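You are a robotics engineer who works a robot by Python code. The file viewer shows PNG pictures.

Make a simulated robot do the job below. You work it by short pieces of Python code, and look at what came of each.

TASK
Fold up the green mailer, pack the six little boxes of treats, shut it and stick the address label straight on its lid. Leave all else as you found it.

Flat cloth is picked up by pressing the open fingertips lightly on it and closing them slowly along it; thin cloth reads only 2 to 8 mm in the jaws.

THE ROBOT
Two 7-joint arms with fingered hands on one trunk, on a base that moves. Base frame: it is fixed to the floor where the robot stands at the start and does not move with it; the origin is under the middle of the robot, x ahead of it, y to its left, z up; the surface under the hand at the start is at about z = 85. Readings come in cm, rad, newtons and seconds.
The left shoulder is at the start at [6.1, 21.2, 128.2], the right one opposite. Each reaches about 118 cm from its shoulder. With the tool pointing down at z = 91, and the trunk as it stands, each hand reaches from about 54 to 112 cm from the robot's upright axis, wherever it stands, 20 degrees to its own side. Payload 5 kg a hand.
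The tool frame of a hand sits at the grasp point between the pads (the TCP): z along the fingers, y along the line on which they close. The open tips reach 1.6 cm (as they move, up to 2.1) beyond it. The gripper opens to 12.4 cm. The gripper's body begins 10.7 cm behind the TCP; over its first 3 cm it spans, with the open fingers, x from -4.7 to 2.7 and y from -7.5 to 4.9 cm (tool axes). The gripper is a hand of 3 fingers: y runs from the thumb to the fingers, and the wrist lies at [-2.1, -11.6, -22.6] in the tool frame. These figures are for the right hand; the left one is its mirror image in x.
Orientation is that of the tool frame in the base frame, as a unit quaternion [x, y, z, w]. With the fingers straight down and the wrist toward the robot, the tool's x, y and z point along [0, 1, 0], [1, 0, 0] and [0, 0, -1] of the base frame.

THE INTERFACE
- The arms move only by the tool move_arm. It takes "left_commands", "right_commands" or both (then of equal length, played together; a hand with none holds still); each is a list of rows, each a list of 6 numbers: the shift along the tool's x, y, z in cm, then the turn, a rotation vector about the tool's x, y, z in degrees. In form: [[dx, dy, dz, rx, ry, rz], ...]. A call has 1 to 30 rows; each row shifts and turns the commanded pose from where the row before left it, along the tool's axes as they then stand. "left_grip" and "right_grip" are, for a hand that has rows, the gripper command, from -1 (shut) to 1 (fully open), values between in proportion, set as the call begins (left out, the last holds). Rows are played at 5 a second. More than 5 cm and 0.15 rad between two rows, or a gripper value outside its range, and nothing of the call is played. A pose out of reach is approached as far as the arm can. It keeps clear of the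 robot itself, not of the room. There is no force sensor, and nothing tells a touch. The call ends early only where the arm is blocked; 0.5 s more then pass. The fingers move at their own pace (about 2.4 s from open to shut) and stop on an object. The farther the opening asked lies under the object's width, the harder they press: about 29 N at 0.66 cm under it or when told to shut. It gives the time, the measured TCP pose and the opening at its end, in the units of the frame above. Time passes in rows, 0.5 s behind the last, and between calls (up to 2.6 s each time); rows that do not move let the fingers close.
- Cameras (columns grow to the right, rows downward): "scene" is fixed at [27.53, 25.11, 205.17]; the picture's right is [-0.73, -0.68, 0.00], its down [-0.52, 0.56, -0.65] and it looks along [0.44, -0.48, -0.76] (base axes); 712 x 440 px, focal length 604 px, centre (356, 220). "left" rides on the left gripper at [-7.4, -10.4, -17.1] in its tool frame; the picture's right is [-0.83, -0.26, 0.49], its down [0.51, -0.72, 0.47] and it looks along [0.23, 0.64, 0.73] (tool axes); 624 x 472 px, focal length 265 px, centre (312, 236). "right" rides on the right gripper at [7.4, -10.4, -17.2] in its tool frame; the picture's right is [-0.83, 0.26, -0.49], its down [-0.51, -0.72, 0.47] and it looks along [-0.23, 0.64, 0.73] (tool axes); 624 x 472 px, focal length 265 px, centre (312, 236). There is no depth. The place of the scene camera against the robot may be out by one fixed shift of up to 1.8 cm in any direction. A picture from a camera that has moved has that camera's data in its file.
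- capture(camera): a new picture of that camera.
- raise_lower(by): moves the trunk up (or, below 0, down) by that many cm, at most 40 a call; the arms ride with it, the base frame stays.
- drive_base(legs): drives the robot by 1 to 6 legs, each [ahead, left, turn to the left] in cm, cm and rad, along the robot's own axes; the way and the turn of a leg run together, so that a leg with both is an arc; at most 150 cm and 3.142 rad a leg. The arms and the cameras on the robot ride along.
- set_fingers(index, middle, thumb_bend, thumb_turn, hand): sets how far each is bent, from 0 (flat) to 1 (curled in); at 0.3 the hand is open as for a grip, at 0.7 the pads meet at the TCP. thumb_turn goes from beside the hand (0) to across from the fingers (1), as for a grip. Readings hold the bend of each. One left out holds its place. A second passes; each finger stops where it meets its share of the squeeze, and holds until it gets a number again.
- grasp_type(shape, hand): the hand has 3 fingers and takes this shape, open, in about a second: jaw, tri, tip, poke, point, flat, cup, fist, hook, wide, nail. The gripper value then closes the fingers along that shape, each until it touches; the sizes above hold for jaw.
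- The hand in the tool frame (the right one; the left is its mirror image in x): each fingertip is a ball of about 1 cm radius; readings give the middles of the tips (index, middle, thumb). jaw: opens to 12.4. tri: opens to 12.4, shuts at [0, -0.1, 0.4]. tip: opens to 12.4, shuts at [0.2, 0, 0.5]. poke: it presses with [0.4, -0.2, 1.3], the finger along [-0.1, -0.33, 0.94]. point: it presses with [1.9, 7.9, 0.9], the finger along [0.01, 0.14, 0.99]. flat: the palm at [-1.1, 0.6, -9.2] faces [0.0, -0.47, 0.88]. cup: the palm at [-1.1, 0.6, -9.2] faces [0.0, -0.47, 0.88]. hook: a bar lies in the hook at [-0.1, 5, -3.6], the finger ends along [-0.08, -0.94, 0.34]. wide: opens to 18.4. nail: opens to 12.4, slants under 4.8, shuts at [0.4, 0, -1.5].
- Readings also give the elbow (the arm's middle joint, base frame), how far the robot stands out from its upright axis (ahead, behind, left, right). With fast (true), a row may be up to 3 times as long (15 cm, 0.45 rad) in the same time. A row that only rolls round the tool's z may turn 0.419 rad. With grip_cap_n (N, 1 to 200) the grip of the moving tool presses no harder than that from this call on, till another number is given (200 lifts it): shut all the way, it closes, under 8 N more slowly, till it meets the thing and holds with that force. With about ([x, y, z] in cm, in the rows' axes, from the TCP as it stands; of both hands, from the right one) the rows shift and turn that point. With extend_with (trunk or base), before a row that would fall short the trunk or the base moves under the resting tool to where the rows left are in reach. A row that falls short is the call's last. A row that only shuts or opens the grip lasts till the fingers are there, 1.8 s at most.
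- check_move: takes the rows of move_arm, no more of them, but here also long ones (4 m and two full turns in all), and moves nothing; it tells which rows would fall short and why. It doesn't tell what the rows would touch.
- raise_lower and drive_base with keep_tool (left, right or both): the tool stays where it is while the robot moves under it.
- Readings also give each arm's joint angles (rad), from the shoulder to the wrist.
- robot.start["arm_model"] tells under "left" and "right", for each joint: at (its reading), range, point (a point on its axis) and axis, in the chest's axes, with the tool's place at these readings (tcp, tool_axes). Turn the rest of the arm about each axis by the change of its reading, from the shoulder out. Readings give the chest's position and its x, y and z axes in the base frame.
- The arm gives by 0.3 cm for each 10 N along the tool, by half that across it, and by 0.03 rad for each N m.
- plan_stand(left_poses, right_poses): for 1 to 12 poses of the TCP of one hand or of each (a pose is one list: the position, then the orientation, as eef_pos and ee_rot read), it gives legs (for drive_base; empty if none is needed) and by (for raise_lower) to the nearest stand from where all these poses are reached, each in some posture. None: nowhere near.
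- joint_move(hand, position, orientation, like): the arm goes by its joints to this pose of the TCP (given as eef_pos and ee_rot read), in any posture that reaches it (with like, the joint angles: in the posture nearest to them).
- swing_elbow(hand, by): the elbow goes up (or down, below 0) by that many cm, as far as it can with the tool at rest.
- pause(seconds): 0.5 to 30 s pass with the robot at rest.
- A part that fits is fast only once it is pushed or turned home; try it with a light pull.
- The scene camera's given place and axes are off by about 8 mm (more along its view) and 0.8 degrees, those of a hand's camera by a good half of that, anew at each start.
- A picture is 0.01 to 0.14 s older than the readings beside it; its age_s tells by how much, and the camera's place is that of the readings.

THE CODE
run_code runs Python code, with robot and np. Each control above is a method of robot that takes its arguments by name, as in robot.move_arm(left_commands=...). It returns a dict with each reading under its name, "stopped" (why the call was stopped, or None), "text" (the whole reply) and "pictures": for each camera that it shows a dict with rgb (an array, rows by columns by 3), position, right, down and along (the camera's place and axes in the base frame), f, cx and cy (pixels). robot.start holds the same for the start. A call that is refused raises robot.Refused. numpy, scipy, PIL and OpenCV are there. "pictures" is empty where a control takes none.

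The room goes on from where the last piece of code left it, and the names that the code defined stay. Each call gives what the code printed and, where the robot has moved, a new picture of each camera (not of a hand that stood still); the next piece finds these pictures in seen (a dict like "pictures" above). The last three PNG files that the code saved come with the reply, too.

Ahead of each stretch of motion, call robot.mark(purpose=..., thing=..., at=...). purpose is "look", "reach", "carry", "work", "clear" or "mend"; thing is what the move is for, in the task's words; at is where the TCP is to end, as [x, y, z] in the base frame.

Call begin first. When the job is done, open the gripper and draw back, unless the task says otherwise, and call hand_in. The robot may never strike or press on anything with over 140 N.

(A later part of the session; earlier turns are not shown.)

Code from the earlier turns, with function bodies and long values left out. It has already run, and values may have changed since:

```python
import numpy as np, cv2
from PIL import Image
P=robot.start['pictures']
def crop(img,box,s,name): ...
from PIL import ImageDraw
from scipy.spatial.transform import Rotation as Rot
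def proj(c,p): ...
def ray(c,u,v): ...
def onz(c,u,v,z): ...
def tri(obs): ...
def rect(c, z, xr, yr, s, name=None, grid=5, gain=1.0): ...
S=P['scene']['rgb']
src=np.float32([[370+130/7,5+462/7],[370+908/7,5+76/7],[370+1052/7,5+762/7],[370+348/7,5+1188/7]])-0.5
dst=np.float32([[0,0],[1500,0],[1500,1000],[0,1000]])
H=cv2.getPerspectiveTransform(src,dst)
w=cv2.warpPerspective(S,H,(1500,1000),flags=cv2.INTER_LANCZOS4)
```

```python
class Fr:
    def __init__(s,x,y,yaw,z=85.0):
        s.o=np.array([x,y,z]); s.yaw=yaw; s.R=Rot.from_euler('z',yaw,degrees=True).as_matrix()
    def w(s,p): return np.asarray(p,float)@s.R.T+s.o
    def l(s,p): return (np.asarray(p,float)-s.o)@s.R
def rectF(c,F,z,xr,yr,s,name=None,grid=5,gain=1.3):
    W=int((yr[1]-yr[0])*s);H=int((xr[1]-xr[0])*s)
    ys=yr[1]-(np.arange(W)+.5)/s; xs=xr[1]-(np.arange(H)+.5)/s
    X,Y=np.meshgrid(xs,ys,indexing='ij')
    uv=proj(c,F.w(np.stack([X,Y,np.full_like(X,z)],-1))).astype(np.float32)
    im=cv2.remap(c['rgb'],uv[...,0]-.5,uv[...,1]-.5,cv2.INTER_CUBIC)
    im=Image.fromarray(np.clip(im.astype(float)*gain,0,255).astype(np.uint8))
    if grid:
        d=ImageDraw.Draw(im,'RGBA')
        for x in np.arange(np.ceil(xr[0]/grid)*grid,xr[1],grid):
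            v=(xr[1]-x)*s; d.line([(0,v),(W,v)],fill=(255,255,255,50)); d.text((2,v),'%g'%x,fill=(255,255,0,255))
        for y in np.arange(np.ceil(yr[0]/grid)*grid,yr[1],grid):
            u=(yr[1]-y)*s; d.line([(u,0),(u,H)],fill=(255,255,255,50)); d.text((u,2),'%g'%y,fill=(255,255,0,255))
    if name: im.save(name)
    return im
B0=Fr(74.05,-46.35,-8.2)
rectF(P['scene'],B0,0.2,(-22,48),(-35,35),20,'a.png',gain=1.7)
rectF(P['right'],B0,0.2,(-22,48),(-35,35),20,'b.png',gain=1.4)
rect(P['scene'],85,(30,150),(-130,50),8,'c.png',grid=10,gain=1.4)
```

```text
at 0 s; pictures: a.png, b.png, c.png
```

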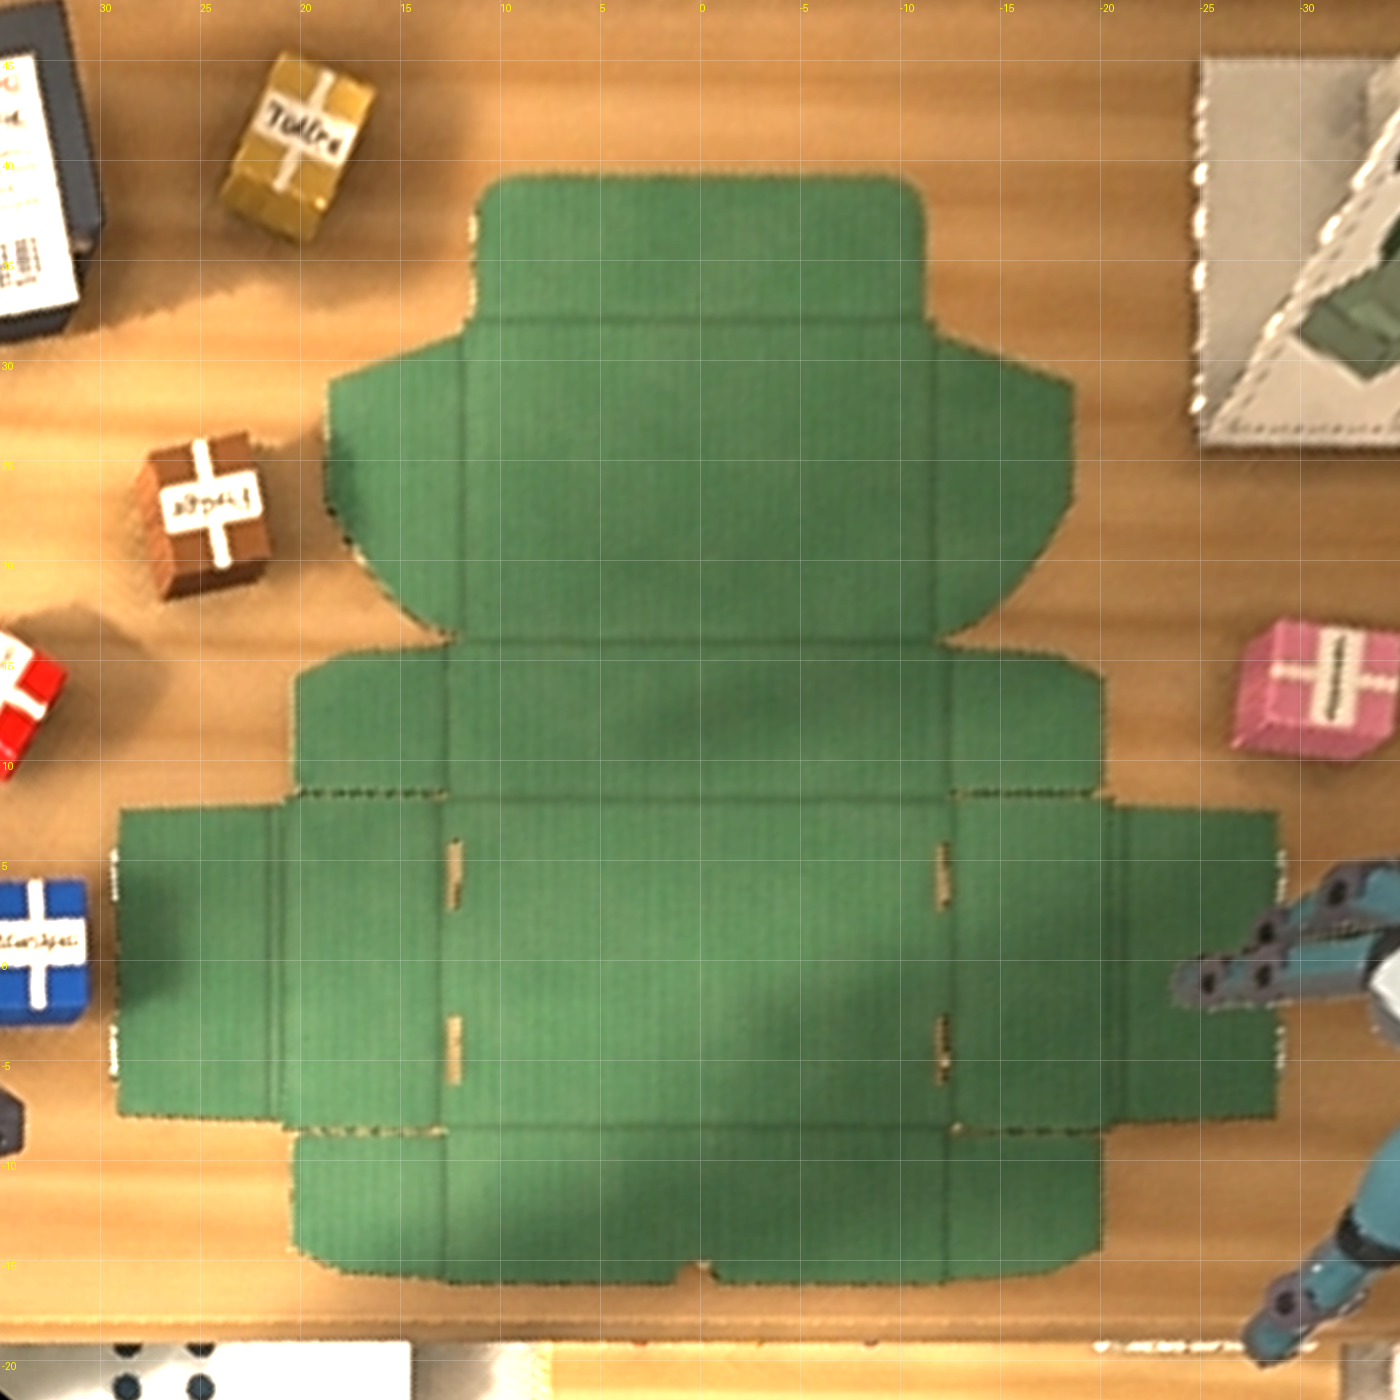

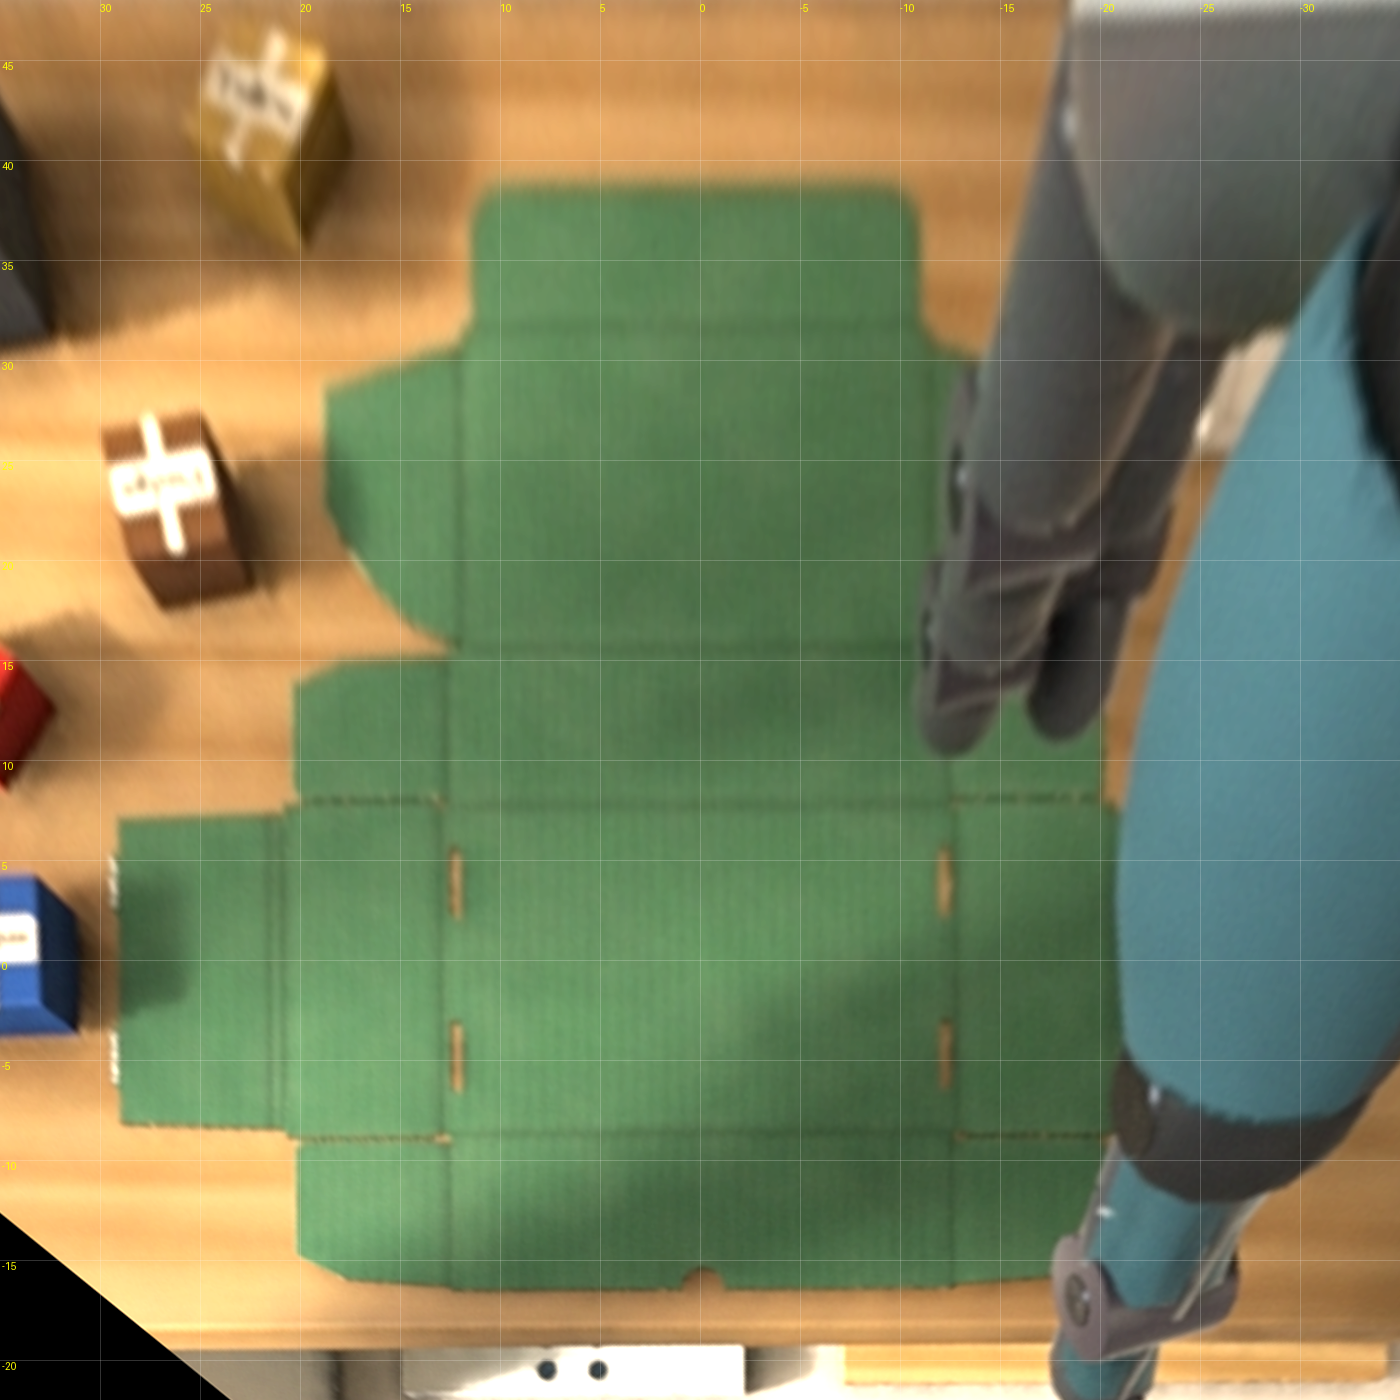

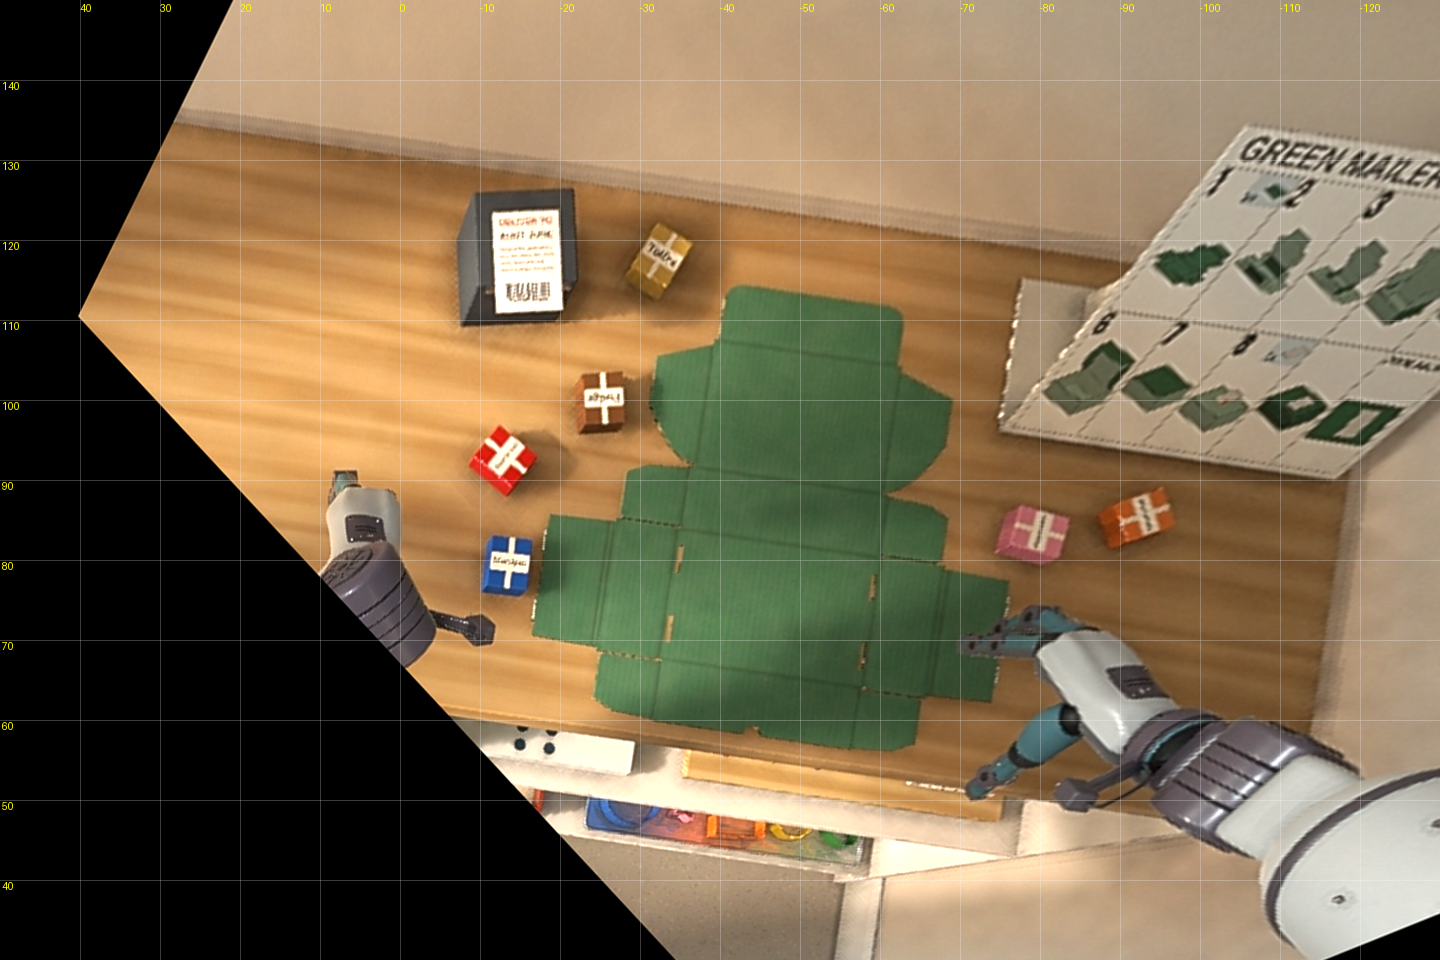

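```python
AM=robot.start['arm_model']
from scipy.optimize import least_squares
def fk(h,q,full=False):
    m=AM[h]; R=np.eye(3); t=np.zeros(3); pts=[]
    for i in range(7):
        a=np.array(m['axis'][i]); a=a/np.linalg.norm(a); p=np.array(m['point'][i])
        pts.append(R@p+t)
        Ri=Rot.from_rotvec(a*(q[i]-m['at'][i])).as_matrix()
        t=R@(p-Ri@p)+t; R=R@Ri
    tcp=R@np.array(m['tcp'])+t; Rt=R@np.array(m['tool_axes']).T
    return (tcp,Rt,np.array(pts)) if full else (tcp,Rt)
CH0=(np.array(robot.start['chest position']),np.array(robot.start['chest axes']).T)
def chest_at(x,y,hd):
    Rz=Rot.from_euler('z',hd).as_matrix()
    return (Rz@(CH0[0]-[0.08,-0.27,0])+[x,y,0],Rz@CH0[1])
def ik(h,p,R,ch,q0,w=0.02):
    pc=ch[1].T@(p-ch[0]); Rc=ch[1].T@R; rg=np.array(AM[h]['range'])
    def f(q):
        t,Rt=fk(h,q)
        return np.r_[(t-pc)/10,Rot.from_matrix(Rc.T@Rt).as_rotvec()*2,w*(q-q0)]
    r=least_squares(f,np.clip(q0,rg[:,0]+.03,rg[:,1]-.03),bounds=(rg[:,0]+.02,rg[:,1]-.02))
    t,Rt,pts=fk(h,r.x,True)
    return r.x,np.linalg.norm(t-pc),np.degrees(np.linalg.norm(Rot.from_matrix(Rc.T@Rt).as_rotvec())),pts@ch[1].T+ch[0]
c=P['scene']
def onplane(c,u,v,F,ax,val):
    o=F.l(c['position']); d=ray(c,u,v)@F.R; return o+d*(val-o[ax])/d[ax]
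print('wall foot',[B0.l(onz(c,u,v,85)) for u,v in[(0,328),(200,222),(380,126)]])
print('right wall foot',[B0.l(onz(c,u,v,85)) for u,v in[(521,112),(610,168)]])
print('bracket',onplane(c,203,45,B0,0,49),onplane(c,200,28,B0,0,49))
for z in (40,45,50,55,60): print(z,[B0.l(onz(c,u,v,85+z)) for u,v in [(232,52),(168,0),(362,0)]])
print('card',[B0.l(onz(c,u,v,85)) for u,v in[(419.7,174.7),(520.3,113.9),(375.5,138.5)]],onplane(c,388.6,71,B0,1,-25))
print('floor', [B0.l(onz(c,u,v,0)) for u,v in[(563,340),(700,440),(440,440)]])
crop(S,(150,0,400,70),5,'a.png'); crop(S,(470,100,712,300),6,'b.png'); crop(P['right']['rgb'],(250,130,624,430),4,'c.png')
```

```text
wall foot [array([49.75, 82.49,  0.  ]), array([49.17, 31.38,  0.  ]), array([ 48.69, -29.99,   0.  ])]
right wall foot [array([ 26.28, -68.24,  -0.  ]), array([ -5.99, -68.91,   0.  ])]
bracket [49.   20.02 48.52] [49.   19.86 52.42]
40 [array([54.84, 11.  , 40.  ]), array([84.83, 11.66, 40.  ]), array([ 53.81, -26.75,  40.  ])]
45 [array([47.91, 14.31, 45.  ]), array([76.03, 14.93, 45.  ]), array([ 46.95, -21.08,  45.  ])]
50 [array([40.98, 17.63, 50.  ]), array([67.23, 18.2 , 50.  ]), array([ 40.08, -15.42,  50.  ])]
55 [array([34.06, 20.94, 55.  ]), array([58.44, 21.47, 55.  ]), array([33.22, -9.75, 55.  ])]
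60 [array([27.13, 24.25, 60.  ]), array([49.64, 24.74, 60.  ]), array([26.36, -4.09, 60.  ])]
card [array([ 25.89, -25.18,   0.  ]), array([ 25.81, -67.37,  -0.  ]), array([ 45.24, -25.29,   0.  ])] [ 40.63 -25.    26.55]
floor [array([-15.89, -70.23, -85.  ]), array([-69.72, -75.77, -85.  ]), array([-14.03,  -6.81, -85.  ])]
at 0 s; pictures: a.png, b.png, c.png
```

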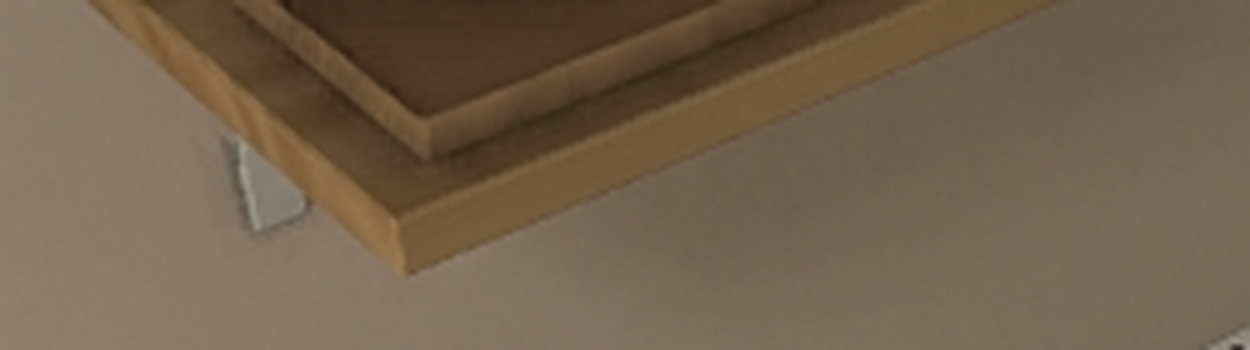

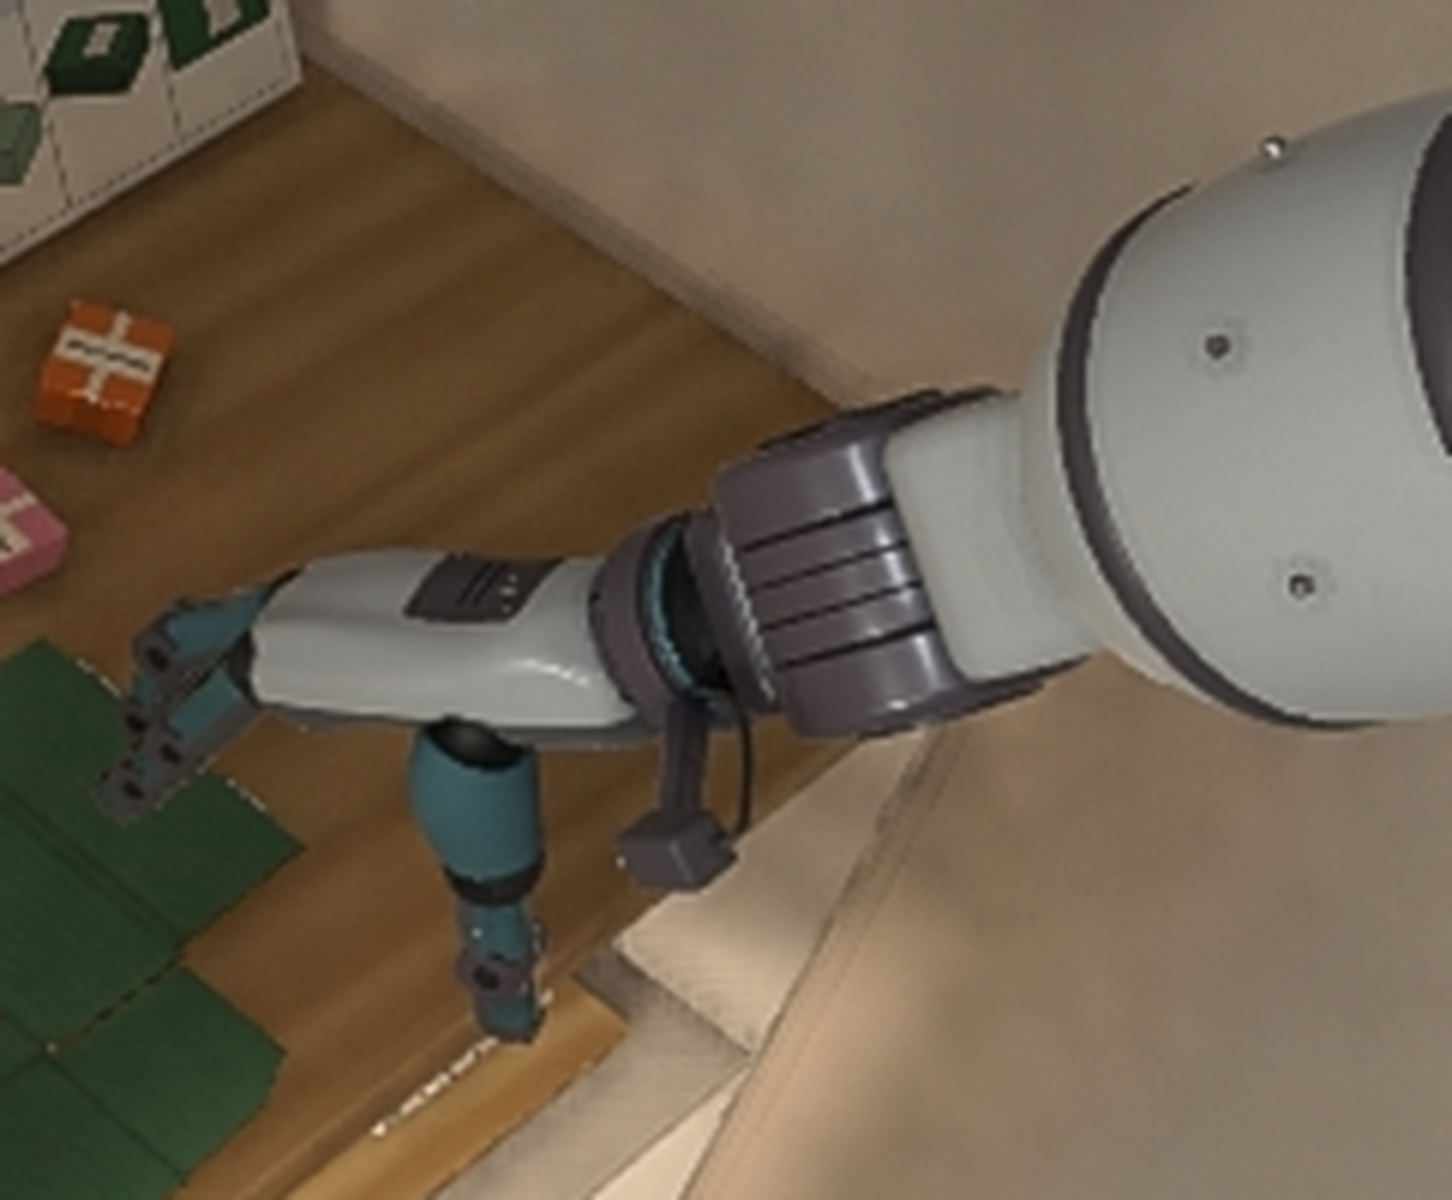

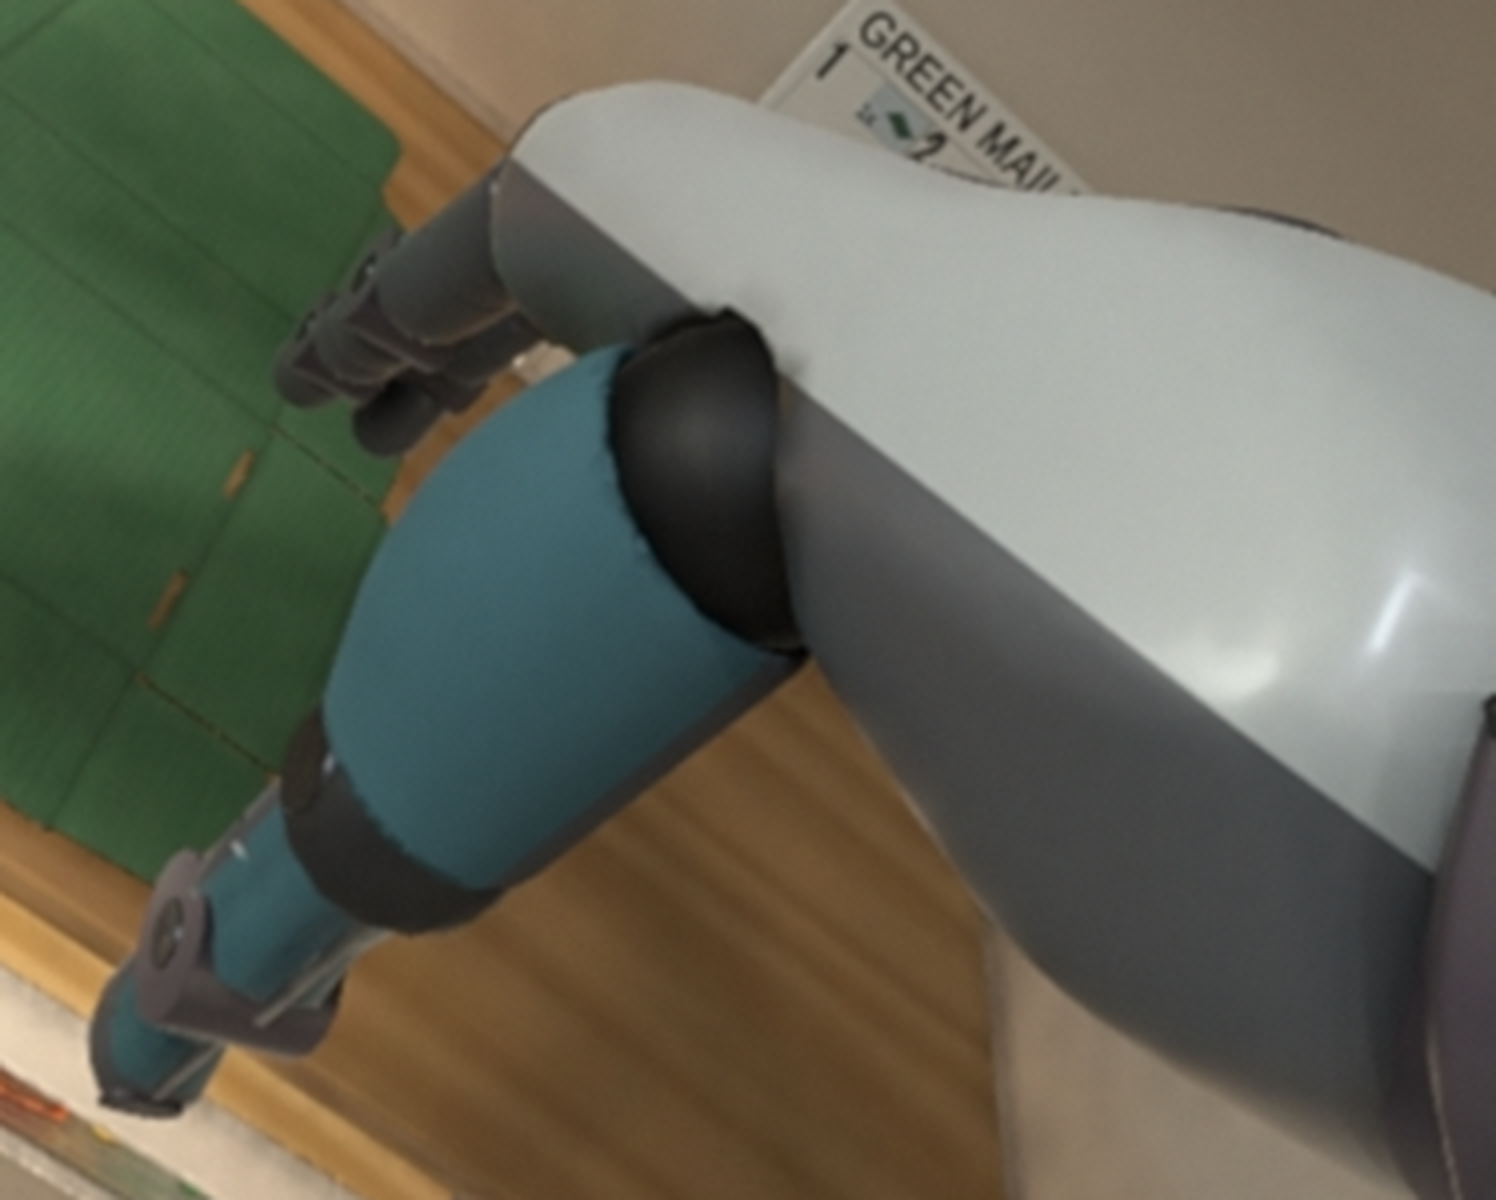

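```python
D0=np.array([[0,1,0],[1,0,0],[0,0,-1]],float).T
def ori(yaw=0,pitch=0,roll=0):
    # in box frame. pitch>0: fingers swing toward tool y (wrist sinks); roll>0: fingers swing toward tool +x
    return Rot.from_euler('z',yaw,degrees=True).as_matrix()@D0@Rot.from_euler('x',-pitch,degrees=True).as_matrix()@Rot.from_euler('y',roll,degrees=True).as_matrix()
print(ori(0,30,0)[:,2],ori(0,0,30)[:,2])
def test(stand,seqs):
    o=B0.w([stand[0],stand[1],0]); ch=chest_at(o[0],o[1],np.radians(B0.yaw))
    for h,seq in seqs.items():
        q=np.array(AM[h]['at'])
        for nm,p,R in seq:
            for it in range(2): q,e,a,pts=ik(h,B0.w(p),B0.R@R,ch,q)
            print(h,nm,'err %.1f %.1f'%(e,a),q,'elbow',B0.l(pts[3]).round(0))
seqs={'left':[('hold',[0,5,1.5],ori(-75,0)),('toffee',[39,21,2],ori(-25,0)),('label',[33,36,9],ori(0,60)),('side',[0,28,1],ori(-90,0))],
'right':[('front',[-15,-6,1],ori(20,0)),('frontup',[-5,-6,7],ori(20,0)),('tuck',[38,-6,1],ori(10,0)),('lidup',[0,-6,29],ori(10,0)),('ear',[8,-19,4],ori(60,30)),('side',[0,-28,1],ori(90,0)),('sideup',[0,-12,15],ori(90,0)),('orange',[14,-43,2],ori(20,0))]}
for st in [(-72,8),(-66,8)]:
    print(st); test(st,seqs)
```

```text
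[ 0.5   0.   -0.87] [ 0.    0.5  -0.87]
(-72, 8)
left hold err 0.0 0.0 [ 1.17  0.39 -0.8   1.61  1.12 -1.32 -0.51] elbow [-33.  45.  13.]
left toffee err 2.5 6.9 [ 1.71  0.03 -0.8   0.16  1.06 -0.7  -0.48] elbow [-19.  28.  33.]
left label err 0.0 0.0 [ 1.    0.14 -0.02  1.15  0.79 -0.07 -0.66] elbow [-36.  36.   6.]
left side err 0.0 0.0 [ 1.06  0.57 -0.49  1.52  1.36 -1.59 -1.07] elbow [-38.  54.  13.]
right front err 0.0 0.0 [-0.72  2.5   0.46  2.27  0.3  -0.73  1.97] elbow [-29. -40.  57.]
right frontup err 0.0 0.0 [-0.61  2.55  0.5   2.08  0.61 -0.53  1.74] elbow [-30. -38.  62.]
right tuck err 13.0 17.1 [-1.13  2.55  1.06  1.21  0.96 -0.31  1.09] elbow [-25. -37.  43.]
right lidup err 0.0 0.0 [-0.61  2.32  1.06  2.01  1.29 -0.99  1.11] elbow [-36. -46.  60.]
right ear err 0.0 0.0 [-1.    2.27  0.68  1.42  0.6   0.64  0.89] elbow [-34. -48.  46.]
right side err 0.0 0.0 [-0.76  2.52  0.22  1.37  0.18  0.87  1.  ] elbow [-28. -40.  56.]
right sideup err 0.0 0.0 [-0.57  2.55  0.45  1.6  -0.1   0.76  1.47] elbow [-31. -38.  63.]
right orange err 0.0 0.0 [-0.82  2.43  0.27  1.16  0.2   0.35  1.93] elbow [-30. -43.  53.]
(-66, 8)
left hold err 0.0 0.0 [ 1.12  0.47 -0.84  1.78  1.11 -1.3  -0.39] elbow [-29.  49.  12.]
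left toffee err 0.0 0.0 [ 1.63  0.14 -0.82  0.44  0.99 -0.9  -0.32] elbow [-14.  33.  29.]
left label err 0.0 0.0 [ 0.86  0.1   0.06  1.37  0.59 -0.16 -0.51] elbow [-36.  34.   2.]
left side err 0.0 0.0 [ 0.92  0.59 -0.39  1.71  1.33 -1.63 -1.01] elbow [-37.  55.  10.]
right front err 0.0 0.0 [-0.73  2.47  0.44  2.4   0.22 -0.85  2.02] elbow [-24. -42.  57.]
right frontup err 0.0 0.0 [-0.56  2.55  0.43  2.23  0.46 -0.6   1.91] elbow [-25. -39.  64.]
right tuck err 8.9 13.3 [-1.13  2.55  1.06  1.26  1.02 -0.37  1.04] elbow [-19. -37.  43.]
right lidup err 0.0 0.0 [-0.59  2.24  1.09  2.16  1.24 -1.06  1.2 ] elbow [-32. -48.  59.]
right ear err 0.0 0.0 [-0.97  2.14  0.7   1.6   0.54  0.55  0.86] elbow [-32. -52.  46.]
right side err 0.0 0.0 [-0.67  2.45  0.18  1.56  0.14  0.76  0.98] elbow [-26. -43.  58.]
right sideup err 0.0 0.0 [-0.46  2.55  0.33  1.79 -0.01  0.66  1.38] elbow [-27. -39.  67.]
right orange err 0.0 0.0 [-0.7   2.37  0.17  1.38  0.32  0.25  1.76] elbow [-27. -46.  56.]
at 0 s; pictures: none, as the robot has not moved
```

```python
def rotm(a,t):
    K=np.array([[0,-a[2],a[1]],[a[2],0,-a[0]],[-a[1],a[0],0]]); return np.eye(3)+np.sin(t)*K+(1-np.cos(t))*K@K
_AX={h:[np.array(a)/np.linalg.norm(a) for a in AM[h]['axis']] for h in AM}
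_PT={h:np.array(AM[h]['point']) for h in AM}
def fkj(h,q):
    R=np.eye(3); t=np.zeros(3); pts=[];axs=[]
    for i in range(7):
        a=_AX[h][i];p=_PT[h][i]; pts.append(R@p+t); axs.append(R@a)
        Ri=rotm(a,q[i]-AM[h]['at'][i]); t=R@(p-Ri@p)+t; R=R@Ri
    return R@np.array(AM[h]['tcp'])+t,R@np.array(AM[h]['tool_axes']).T,np.array(pts),np.array(axs)
def ik2(h,p,R,ch,q0,n=60):
    pc=ch[1].T@(p-ch[0]); Rc=ch[1].T@R; rg=np.array(AM[h]['range']); q=np.array(q0,float)
    for i in range(n):
        t,Rt,pts,axs=fkj(h,q)
        e=np.r_[(pc-t)/40,Rot.from_matrix(Rc@Rt.T).as_rotvec()]
        if np.linalg.norm(e)<1e-3: break
        J=np.vstack([np.cross(axs,t-pts).T/40,axs.T])
        dq=J.T@np.linalg.solve(J@J.T+1e-3*np.eye(6),e); dq*=min(1,0.4/np.abs(dq).max())
        q=np.clip(q+dq,rg[:,0],rg[:,1])
    return q,np.linalg.norm(e),pts@ch[1].T+ch[0],np.min(np.minimum(q-rg[:,0],rg[:,1]-q))
rng=np.random.default_rng(0)
def scan(h,p,R,ch,N=80,F=B0):
    rg=np.array(AM[h]['range']); out=[]
    for k in range(N):
        q,e,pts,m=ik2(h,F.w(p),F.R@R,ch,rng.uniform(rg[:,0],rg[:,1]))
        if e<2e-3: out.append((F.l(pts[3]),q,m))
    return out
o=B0.w([-67,8,0]); ch=chest_at(o[0],o[1],np.radians(B0.yaw))
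for nm,p,R in seqs['right']:
    out=[x for x in scan('right',p,R,ch) if x[0][1]<-10 and abs(x[1][4])<1.9]; out.sort(key=lambda x:x[0][2])
    print(nm,len(out))
    for x in out[::max(1,len(out)//5)]: print('   ',x[0].round(0),x[1],round(x[2],2))
```

```text
front 16
    [-59. -18.  -4.] [ 0.37  0.11 -0.08  2.38  0.25 -1.69 -0.12] 0.13
    [-55. -37.   2.] [ 0.47  0.55 -0.34  2.38  0.42 -1.53  0.34] 0.13
    [-39. -53.  30.] [ 1.4   1.08 -1.48  2.38  0.5  -1.14  1.12] 0.13
    [-30. -49.  47.] [ 2.17  0.92 -2.37  2.38  0.39 -0.93  1.61] 0.13
    [-27. -46.  52.] [ 2.31  0.81 -2.55  2.38  0.32 -0.88  1.8 ] 0.02
    [-23. -38.  59.] [-0.68  2.57  0.36  2.38  0.16 -0.81  2.16] 0.0
frontup 17
    [-43. -35.   5.] [ 0.75  0.52 -0.37  2.21  0.53 -1.62  0.32] 0.3
    [-41. -44.  12.] [ 0.9   0.74 -0.61  2.21  0.64 -1.47  0.55] 0.3
    [-39. -48.  19.] [ 1.07  0.87 -0.84  2.21  0.7  -1.35  0.7 ] 0.3
    [-31. -51.  44.] [-1.1   2.17  1.15  2.21  0.74 -0.93  1.21] 0.05
    [-29. -47.  53.] [ 2.36  0.84 -2.38  2.21  0.68 -0.76  1.47] 0.19
    [-27. -43.  59.] [-0.65  2.43  0.57  2.21  0.59 -0.66  1.68] 0.14
tuck 14
    [-17. -12.  24.] [ 1.48 -0.01 -0.09  0.58  0.16 -1.01 -0.14] 0.39
    [-17. -13.  24.] [ 1.48  0.02 -0.19  0.59  0.24 -1.01 -0.1 ] 0.42
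    [-17. -14.  24.] [ 1.48  0.04 -0.27  0.58  0.3  -1.   -0.08] 0.44
    [-16. -20.  29.] [ 1.64  0.23 -1.15  0.58  1.   -0.84  0.18] 0.55
    [-15. -21.  32.] [ 1.72  0.25 -1.46  0.58  1.25 -0.76  0.23] 0.55
    [-14. -21.  36.] [ 1.86  0.23 -1.95  0.58 -1.45  0.62 -2.89] 0.12
    [-14. -20.  38.] [ 1.9   0.21 -2.14  0.58  1.88 -0.57  0.23] 0.43
lidup 27
    [-26. -33.  17.] [ 1.25  0.47 -0.4   2.14  0.68 -2.01  0.56] 0.0
    [-28. -44.  28.] [ 1.47  0.74 -0.74  2.14  0.93 -1.75  0.82] 0.26
    [-30. -50.  44.] [-1.15  2.2   1.75  2.14  1.13 -1.39  1.04] 0.0
    [-33. -46.  64.] [-0.46  2.31  0.91  2.14  1.28 -0.94  1.22] 0.25
    [-36. -39.  74.] [-0.21  2.52  0.57  2.14  1.35 -0.65  1.33] 0.05
    [-36. -37.  76.] [-0.17  2.57  0.51  2.14  1.36 -0.59  1.35] 0.0
ear 29
    [-39. -22.   2.] [ 0.83  0.16  0.38  1.57  1.15 -1.65 -1.12] 0.36
    [-43. -51.  20.] [ 0.97  0.97 -0.68  1.57 -1.07  0.77  1.99] 0.94
    [-40. -54.  31.] [ 1.44  1.12 -1.38  1.57 -0.52  0.55  1.65] 0.94
    [-37. -54.  37.] [ 1.76  1.11 -1.82  1.57 -0.13  0.5   1.37] 0.74
    [-32. -51.  47.] [-0.95  2.18  0.66  1.57  0.6   0.57  0.83] 0.2
    [-27. -45.  53.] [-0.8   2.37  0.3   1.57  1.03  0.74  0.56] 0.19
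side 36
    [-38. -34.   6.] [ 0.87  0.44  0.09  1.53  1.11 -2.01 -1.36] 0.0
    [-41. -46.  15.] [ 0.93  0.8  -0.35  1.53  1.52 -1.63 -1.25] 0.38
    [-41. -50.  21.] [ 1.05  0.95 -0.63  1.53  1.69 -1.45 -1.26] 0.55
    [-34. -52.  46.] [-0.98  2.12  0.86  1.53 -0.66  0.89  1.54] 0.17
    [-24. -39.  59.] [-0.67  2.56  0.06  1.53  0.36  0.81  0.83] 0.0
    [-24. -39.  59.] [-0.67  2.57  0.06  1.53  0.36  0.81  0.83] 0.0
sideup 28
    [-32. -31.  10.] [ 1.05  0.4  -0.14  1.76 -1.89  2.01  2.24] 0.0
    [-32. -31.  10.] [ 1.05  0.4  -0.14  1.76  1.25 -2.01 -0.9 ] 0.0
    [-33. -42.  18.] [ 1.16  0.7  -0.48  1.76 -1.61  1.68  2.31] 0.33
    [-32. -51.  41.] [ 1.91  1.   -1.61  1.76 -1.1   1.07  2.17] 0.76
    [-31. -49.  52.] [-0.82  2.22  0.97  1.76 -0.79  0.86  1.99] 0.33
    [-28. -38.  67.] [-0.46  2.57  0.33  1.76  0.03  0.68  1.36] 0.0
orange 29
    [-35. -34.   9.] [ 0.98  0.43  0.25  1.34  0.63 -1.5  -0.63] 0.51
    [-40. -51.  23.] [ 1.09  0.96 -0.57  1.34  1.23 -1.03 -0.27] 0.98
    [-39. -55.  36.] [ 1.63  1.13 -1.47  1.34 -1.54  0.69  2.94] 0.06
    [-37. -54.  42.] [-1.15  2.04  1.13  1.34  1.84 -0.52 -0.25] 0.0
    [-33. -51.  50.] [ 2.3   0.96 -2.57  1.34 -0.76  0.32  2.6 ] 0.0
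    [-29. -47.  54.] [-0.73  2.33  0.26  1.34  0.04  0.25  1.99] 0.23
at 0 s; pictures: none, as the robot has not moved
```

```python
from scipy.spatial.transform import Slerp
LAST=dict(robot.start); CMD={}
def meas(h): return np.array(LAST[h+'_eef_pos'],float),Rot.from_quat(LAST[h+'_ee_rot']).as_matrix()
def sync(*hs):
    for h in hs or ('left','right'): CMD[h]=meas(h)
def upd(r):
    LAST.update({k:v for k,v in r.items() if k!='pictures'})
    if r.get('stopped'): print('STOPPED:',r['stopped'])
    return r
def tips(h,F=None):
    p,R=meas(h); t=np.array(LAST[h+'_fingertips'])@R.T+p
    return (F or B).l(t)
def status(hs=('left','right')):
    for h in hs:
        p,R=meas(h); pc,Rc=CMD[h]
        print(h,'tcp',B.l(p),'dev',(p-pc)@B.R,'rot dev',np.degrees(Rot.from_matrix(R@Rc.T).as_rotvec())@B.R,'gap',LAST[h+'_finger_gap'],LAST[h+'_bend'])
        print('   tips',tips(h).round(2).tolist(),'elbow',B.l(LAST[h+'_elbow']).round(0),'q',np.array(LAST[h+'_joint angles']))
B=Fr(73.9,-46.25,-8.2)
# stand
ST=B.w([-67,8,0]); HD=np.radians(B.yaw)
# ready pose of the right hand, in the robot's own frame
pr=np.array([67.0,-17.0,104.0])+[0.08,-0.27,0]; Rr=ori(60,0)
q,e,pts,m=ik2('right',pr,Rr,CH0,[1.1,0.85,-0.7,1.8,1.2,-1.3,-0.3]); print(q,e,pts[3],m)
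robot.mark(purpose='reach',thing='green mailer',at=pr.tolist())
r=upd(robot.joint_move(hand='right',position=pr.tolist(),orientation=Rot.from_matrix(Rr).as_quat().tolist(),like=q.tolist()))
print(r['text'])
```

```text
[ 1.23  0.82 -0.62  1.95  1.36 -1.42 -0.22] 3.329207812979338e-06 [ 33.18 -54.79 107.39] 0.5601663352852413
clock: 6.4
left_eef_pos: [67.53, 9.25, 105.97]
left_ee_rot: [0.708, 0.707, 0.0, 0.0]
left_finger_gap: 12.36
left_shape: jaw
left_bend: [0.3, 0.3, 0.3, 0.97]
left_fingertips: [[-0.87, 7.14, 0.4], [1.58, 7.1, 0.49], [-0.04, -7.24, 0.21]]
left_joint angles: [1.319, 0.585, -0.775, 2.133, 0.63, -1.848, 0.96]
left_elbow: [40.31, 45.55, 105.02]
right_eef_pos: [67.09, -17.27, 103.98]
right_ee_rot: [0.258, 0.966, 0.001, -0.001]
right_finger_gap: 12.39
right_shape: jaw
right_bend: [0.3, 0.3, 0.3, 0.97]
right_fingertips: [[0.93, 7.1, 0.37], [-1.57, 7.23, 0.47], [0.07, -7.16, 0.25]]
right_joint angles: [1.234, 0.822, -0.625, 1.951, 1.363, -1.414, -0.218]
right_elbow: [33.2, -54.76, 107.28]
trunk travel left (down, up): [-47.3, 9.1]
robot x, y, heading: [0.08, -0.27, 0.0]
stands out: [77.1, 26.0, 54.8, 64.5]
chest position: [4.24, -0.01, 129.09]
chest axes: [[0.9192, 0.0, -0.3938], [0.0, 1.0, 0.0], [0.3938, 0.0, 0.9192]]
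at 6 s; pictures: scene, right
```

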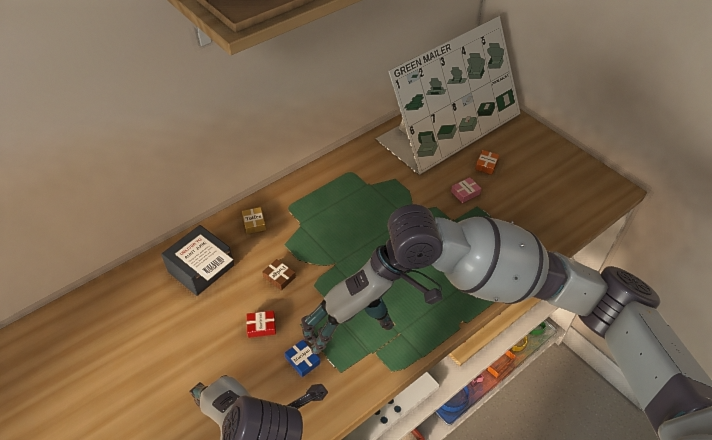

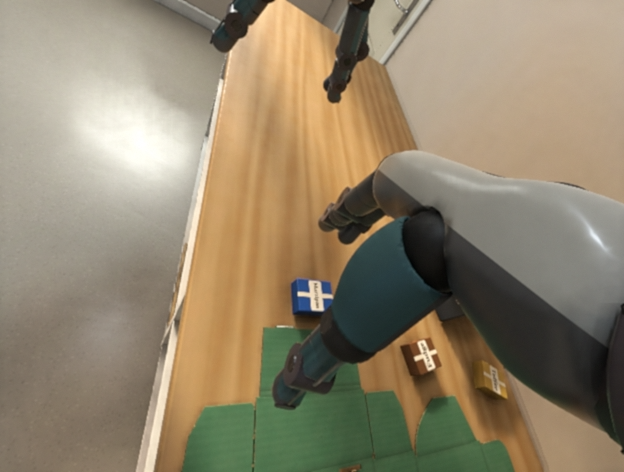

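```python
PIC={'r1':seen['right']}
x,y,hd=LAST['robot x, y, heading']; th=HD-hd
d=Rot.from_euler('z',-hd-th/2).apply([ST[0]-x,ST[1]-y,0])*(th/2)/np.sin(th/2)
robot.mark(purpose='reach',thing='green mailer',at=B.w([0,-9,19]).tolist())
r=upd(robot.drive_base(legs=[[float(d[0]),float(d[1]),float(th)]]))
print(r['text']); sync(); status()
```

```text
clock: 9.6
left_eef_pos: [76.84, -28.73, 105.92]
left_ee_rot: [0.755, 0.655, 0.0, -0.001]
left_finger_gap: 12.36
left_shape: jaw
left_bend: [0.3, 0.3, 0.3, 0.97]
left_fingertips: [[-0.87, 7.14, 0.4], [1.58, 7.1, 0.49], [-0.04, -7.24, 0.21]]
left_joint angles: [1.319, 0.585, -0.775, 2.133, 0.63, -1.848, 0.96]
left_elbow: [55.0, 11.12, 105.2]
right_eef_pos: [72.68, -54.82, 104.01]
right_ee_rot: [0.326, 0.945, 0.002, 0.0]
right_finger_gap: 12.39
right_shape: jaw
right_bend: [0.3, 0.3, 0.3, 0.97]
right_fingertips: [[0.93, 7.1, 0.37], [-1.57, 7.23, 0.47], [0.07, -7.16, 0.25]]
right_joint angles: [1.234, 0.824, -0.623, 1.951, 1.363, -1.414, -0.218]
right_elbow: [33.81, -87.33, 107.45]
trunk travel left (down, up): [-47.3, 9.1]
robot x, y, heading: [8.83, -28.32, -0.144]
stands out: [77.1, 26.0, 54.9, 64.5]
chest position: [12.94, -28.75, 128.94]
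chest axes: [[0.91, -0.1303, -0.3936], [0.1413, 0.99, -0.0009], [0.3898, -0.0548, 0.9193]]
left tcp [ 0.41 17.76 20.92] dev [0. 0. 0.] rot dev [0. 0. 0.] gap 12.36 [0.3, 0.3, 0.3, 0.97]
   tips [[7.55, 16.9, 20.51], [7.51, 19.35, 20.42], [-6.83, 17.71, 20.72]] elbow [-27.  54.  20.] q [ 1.32  0.58 -0.78  2.13  0.63 -1.85  0.96]
right tcp [ 0.01 -8.66 19.01] dev [0. 0. 0.] rot dev [0. 0. 0.] gap 12.39 [0.3, 0.3, 0.3, 0.97]
   tips [[2.74, -2.03, 18.67], [4.98, -3.17, 18.57], [-3.61, -14.83, 18.73]] elbow [-34. -46.  22.] q [ 1.23  0.82 -0.62  1.95  1.36 -1.41 -0.22]
at 10 s; pictures: scene, right, left
```

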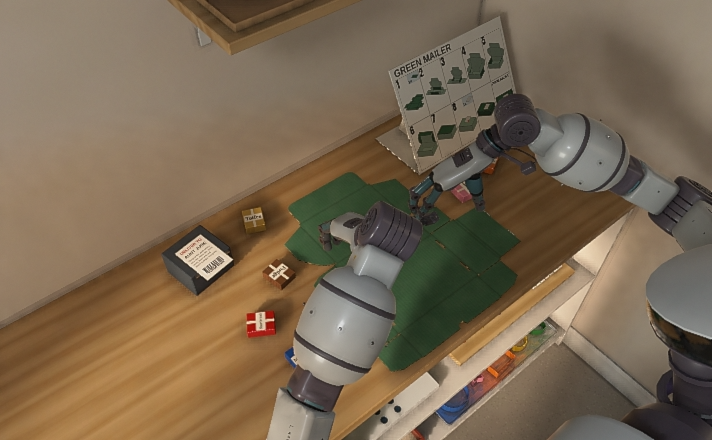

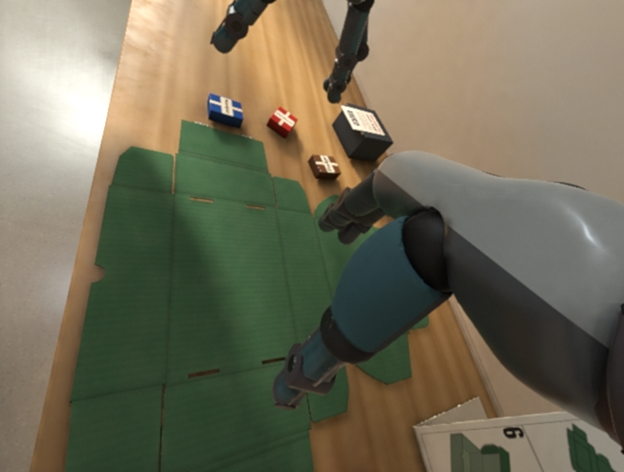

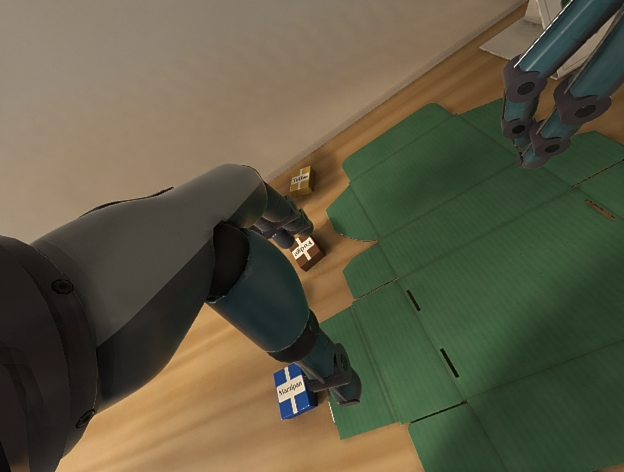

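```python
PIC.update(r0=P['right'],l0=P['left'],s0=P['scene'],r2=seen['right'],l2=seen['left'])
from scipy.ndimage import map_coordinates
def gmap(rgb):
    a=rgb.astype(float); return (a[...,1]-a[...,0])/(a.sum(-1)+20)
CAL={k:np.zeros(6) for k in ('left','right','scene')}
def cal(c,k,d=None):
    d=CAL[k] if d is None else d
    M=np.stack([c['right'],c['down'],c['along']],1); u,_,vt=np.linalg.svd(M); M=u@vt
    M2=M@Rot.from_rotvec(np.radians(d[3:])).as_matrix()
    o=dict(c); o['position']=c['position']+M@d[:3]; o['right'],o['down'],o['along']=M2.T; return o
names=['xf','yi','ye','yfl','xt','yt','xi1','xi2','xe1','xe2']
g0=np.array([16.05,28.9,20.2,18.7,39.35,11.2,7.6,7.8,15.35,15.7])
def edges(g):
    xf,yi,ye,yfl,xt,yt,xi1,xi2,xe1,xe2=g; E=[]
    for s in(1,-1):
        E+=[((-xf,s*2),(-xf,s*12),(-1,0)),((-2,s*yi),(2,s*yi),(0,s)),((xt,s*.5),(xt,s*9),(1,0)),((33,s*yt),(37,s*yt),(0,s)),((24,s*yfl),(28,s*yfl),(0,s))]
        for t in(1,-1):
            E+=[((t*9.2,s*ye),(t*13.5,s*ye),(0,s)),((t*xi1,s*28),(t*xi2,s*22),(t,0)),((t*xe1,s*17.5),(t*xe2,s*14.5),(t,0))]
    pts=[];ns=[];ts=[]
    for a,b,n in E:
        for u in np.linspace(0,1,6): pts.append(np.r_[np.array(a)*(1-u)+np.array(b)*u,0]); ns.append(np.r_[n,0]); ts.append(np.r_[np.array(b)-a,0])
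    return np.array(pts),np.array(ns,float),np.array(ts,float)
KIND={'r':'right','l':'left','s':'scene'}
def unpack(x): return Fr(x[0],x[1],x[2],x[3]),x[4:14],{'left':x[14:20],'right':x[20:26],'scene':x[26:32]}
x=np.r_[73.9,-46.25,-8.2,85.2,g0,np.zeros(18)]
def detect(x,rad):
    F,g,cl=unpack(x); pts,ns,ts=edges(g); obs=[]
    for k,c in PIC.items():
        cc=cal(c,KIND[k[0]],cl[KIND[k[0]]]); G=gmap(c['rgb']); h,w=G.shape
        for i in range(len(pts)):
            pw=F.w(pts[i])
            if (pw-cc['position'])@cc['along']<5: continue
            u=proj(cc,pw); t=proj(cc,F.w(pts[i]+.01*ts[i]))-u; t/=np.linalg.norm(t); n=np.array([t[1],-t[0]])
            if n@(proj(cc,F.w(pts[i]+.1*ns[i]))-u)<0: n=-n
            if not(8<u[0]<w-8 and 8<u[1]<h-8): continue
            s=np.arange(-rad,rad+.01,.25); q=u+s[:,None]*n
            v=map_coordinates(G,[q[:,1]-.5,q[:,0]-.5],order=1)
            if v[0]<0.08 or v[-1]>-0.07: continue
            th=(v[0]+v[-1])/2; j=np.where((v[:-1]>=th)&(v[1:]<th))[0]
            if len(j)!=1: continue
            j=j[0]; obs.append((k,i,u+(s[j]+.25*(v[j]-th)/(v[j]-v[j+1]))*n,n))
    return obs
def res(x,obs):
    F,g,cl=unpack(x); pts,_,_=edges(g); pw=F.w(pts); U={k:proj(cal(c,KIND[k[0]],cl[KIND[k[0]]]),pw) for k,c in PIC.items()}
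    r=np.array([(U[k][i]-u)@n for k,i,u,n in obs])
    return np.r_[r/0.6,cl['left']/([.3]*3+[.35]*3),cl['right']/([.3]*3+[.35]*3),cl['scene']/([1.0]*3+[.6]*3)]
for rad in(7,5,3.5):
    obs=detect(x,rad); R_=least_squares(res,x,args=(obs,),loss='soft_l1'); x=R_.x
    print(len(obs),{k:sum(o[0]==k for o in obs) for k in PIC},np.std(res(x,obs)[:len(obs)])*.6)
F,g,cl=unpack(x); print(x[:4],dict(zip(names,g.round(2))),cl); print(np.sqrt(np.diag(np.linalg.inv(R_.jac.T@R_.jac)))[:4])
```

```text
367 {'r1': 40, 'r0': 88, 'l0': 18, 's0': 121, 'r2': 61, 'l2': 39} 0.37356925607205
440 {'r1': 45, 'r0': 90, 'l0': 42, 's0': 125, 'r2': 78, 'l2': 60} 0.2985840820437541
445 {'r1': 46, 'r0': 93, 'l0': 42, 's0': 125, 'r2': 79, 'l2': 60} 0.2524161455005493
[ 73.   -46.45  -8.29  84.79] {'xf': np.float64(15.88), 'yi': np.float64(28.93), 'ye': np.float64(20.19), 'yfl': np.float64(18.53), 'xt': np.float64(39.1), 'yt': np.float64(11.16), 'xi1': np.float64(7.56), 'xi2': np.float64(7.79), 'xe1': np.float64(15.36), 'xe2': np.float64(15.57)} {'left': array([-0.26, -0.02, -0.97, -0.07, -0.06,  0.15]), 'right': array([-0.51,  0.53,  0.02, -0.2 ,  0.31,  0.18]), 'scene': array([ 0.25,  0.18,  0.32, -0.18,  0.22, -0.15])}
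[0.04 0.03 0.04 0.31]
at 10 s; pictures: none, as the robot has not moved
```

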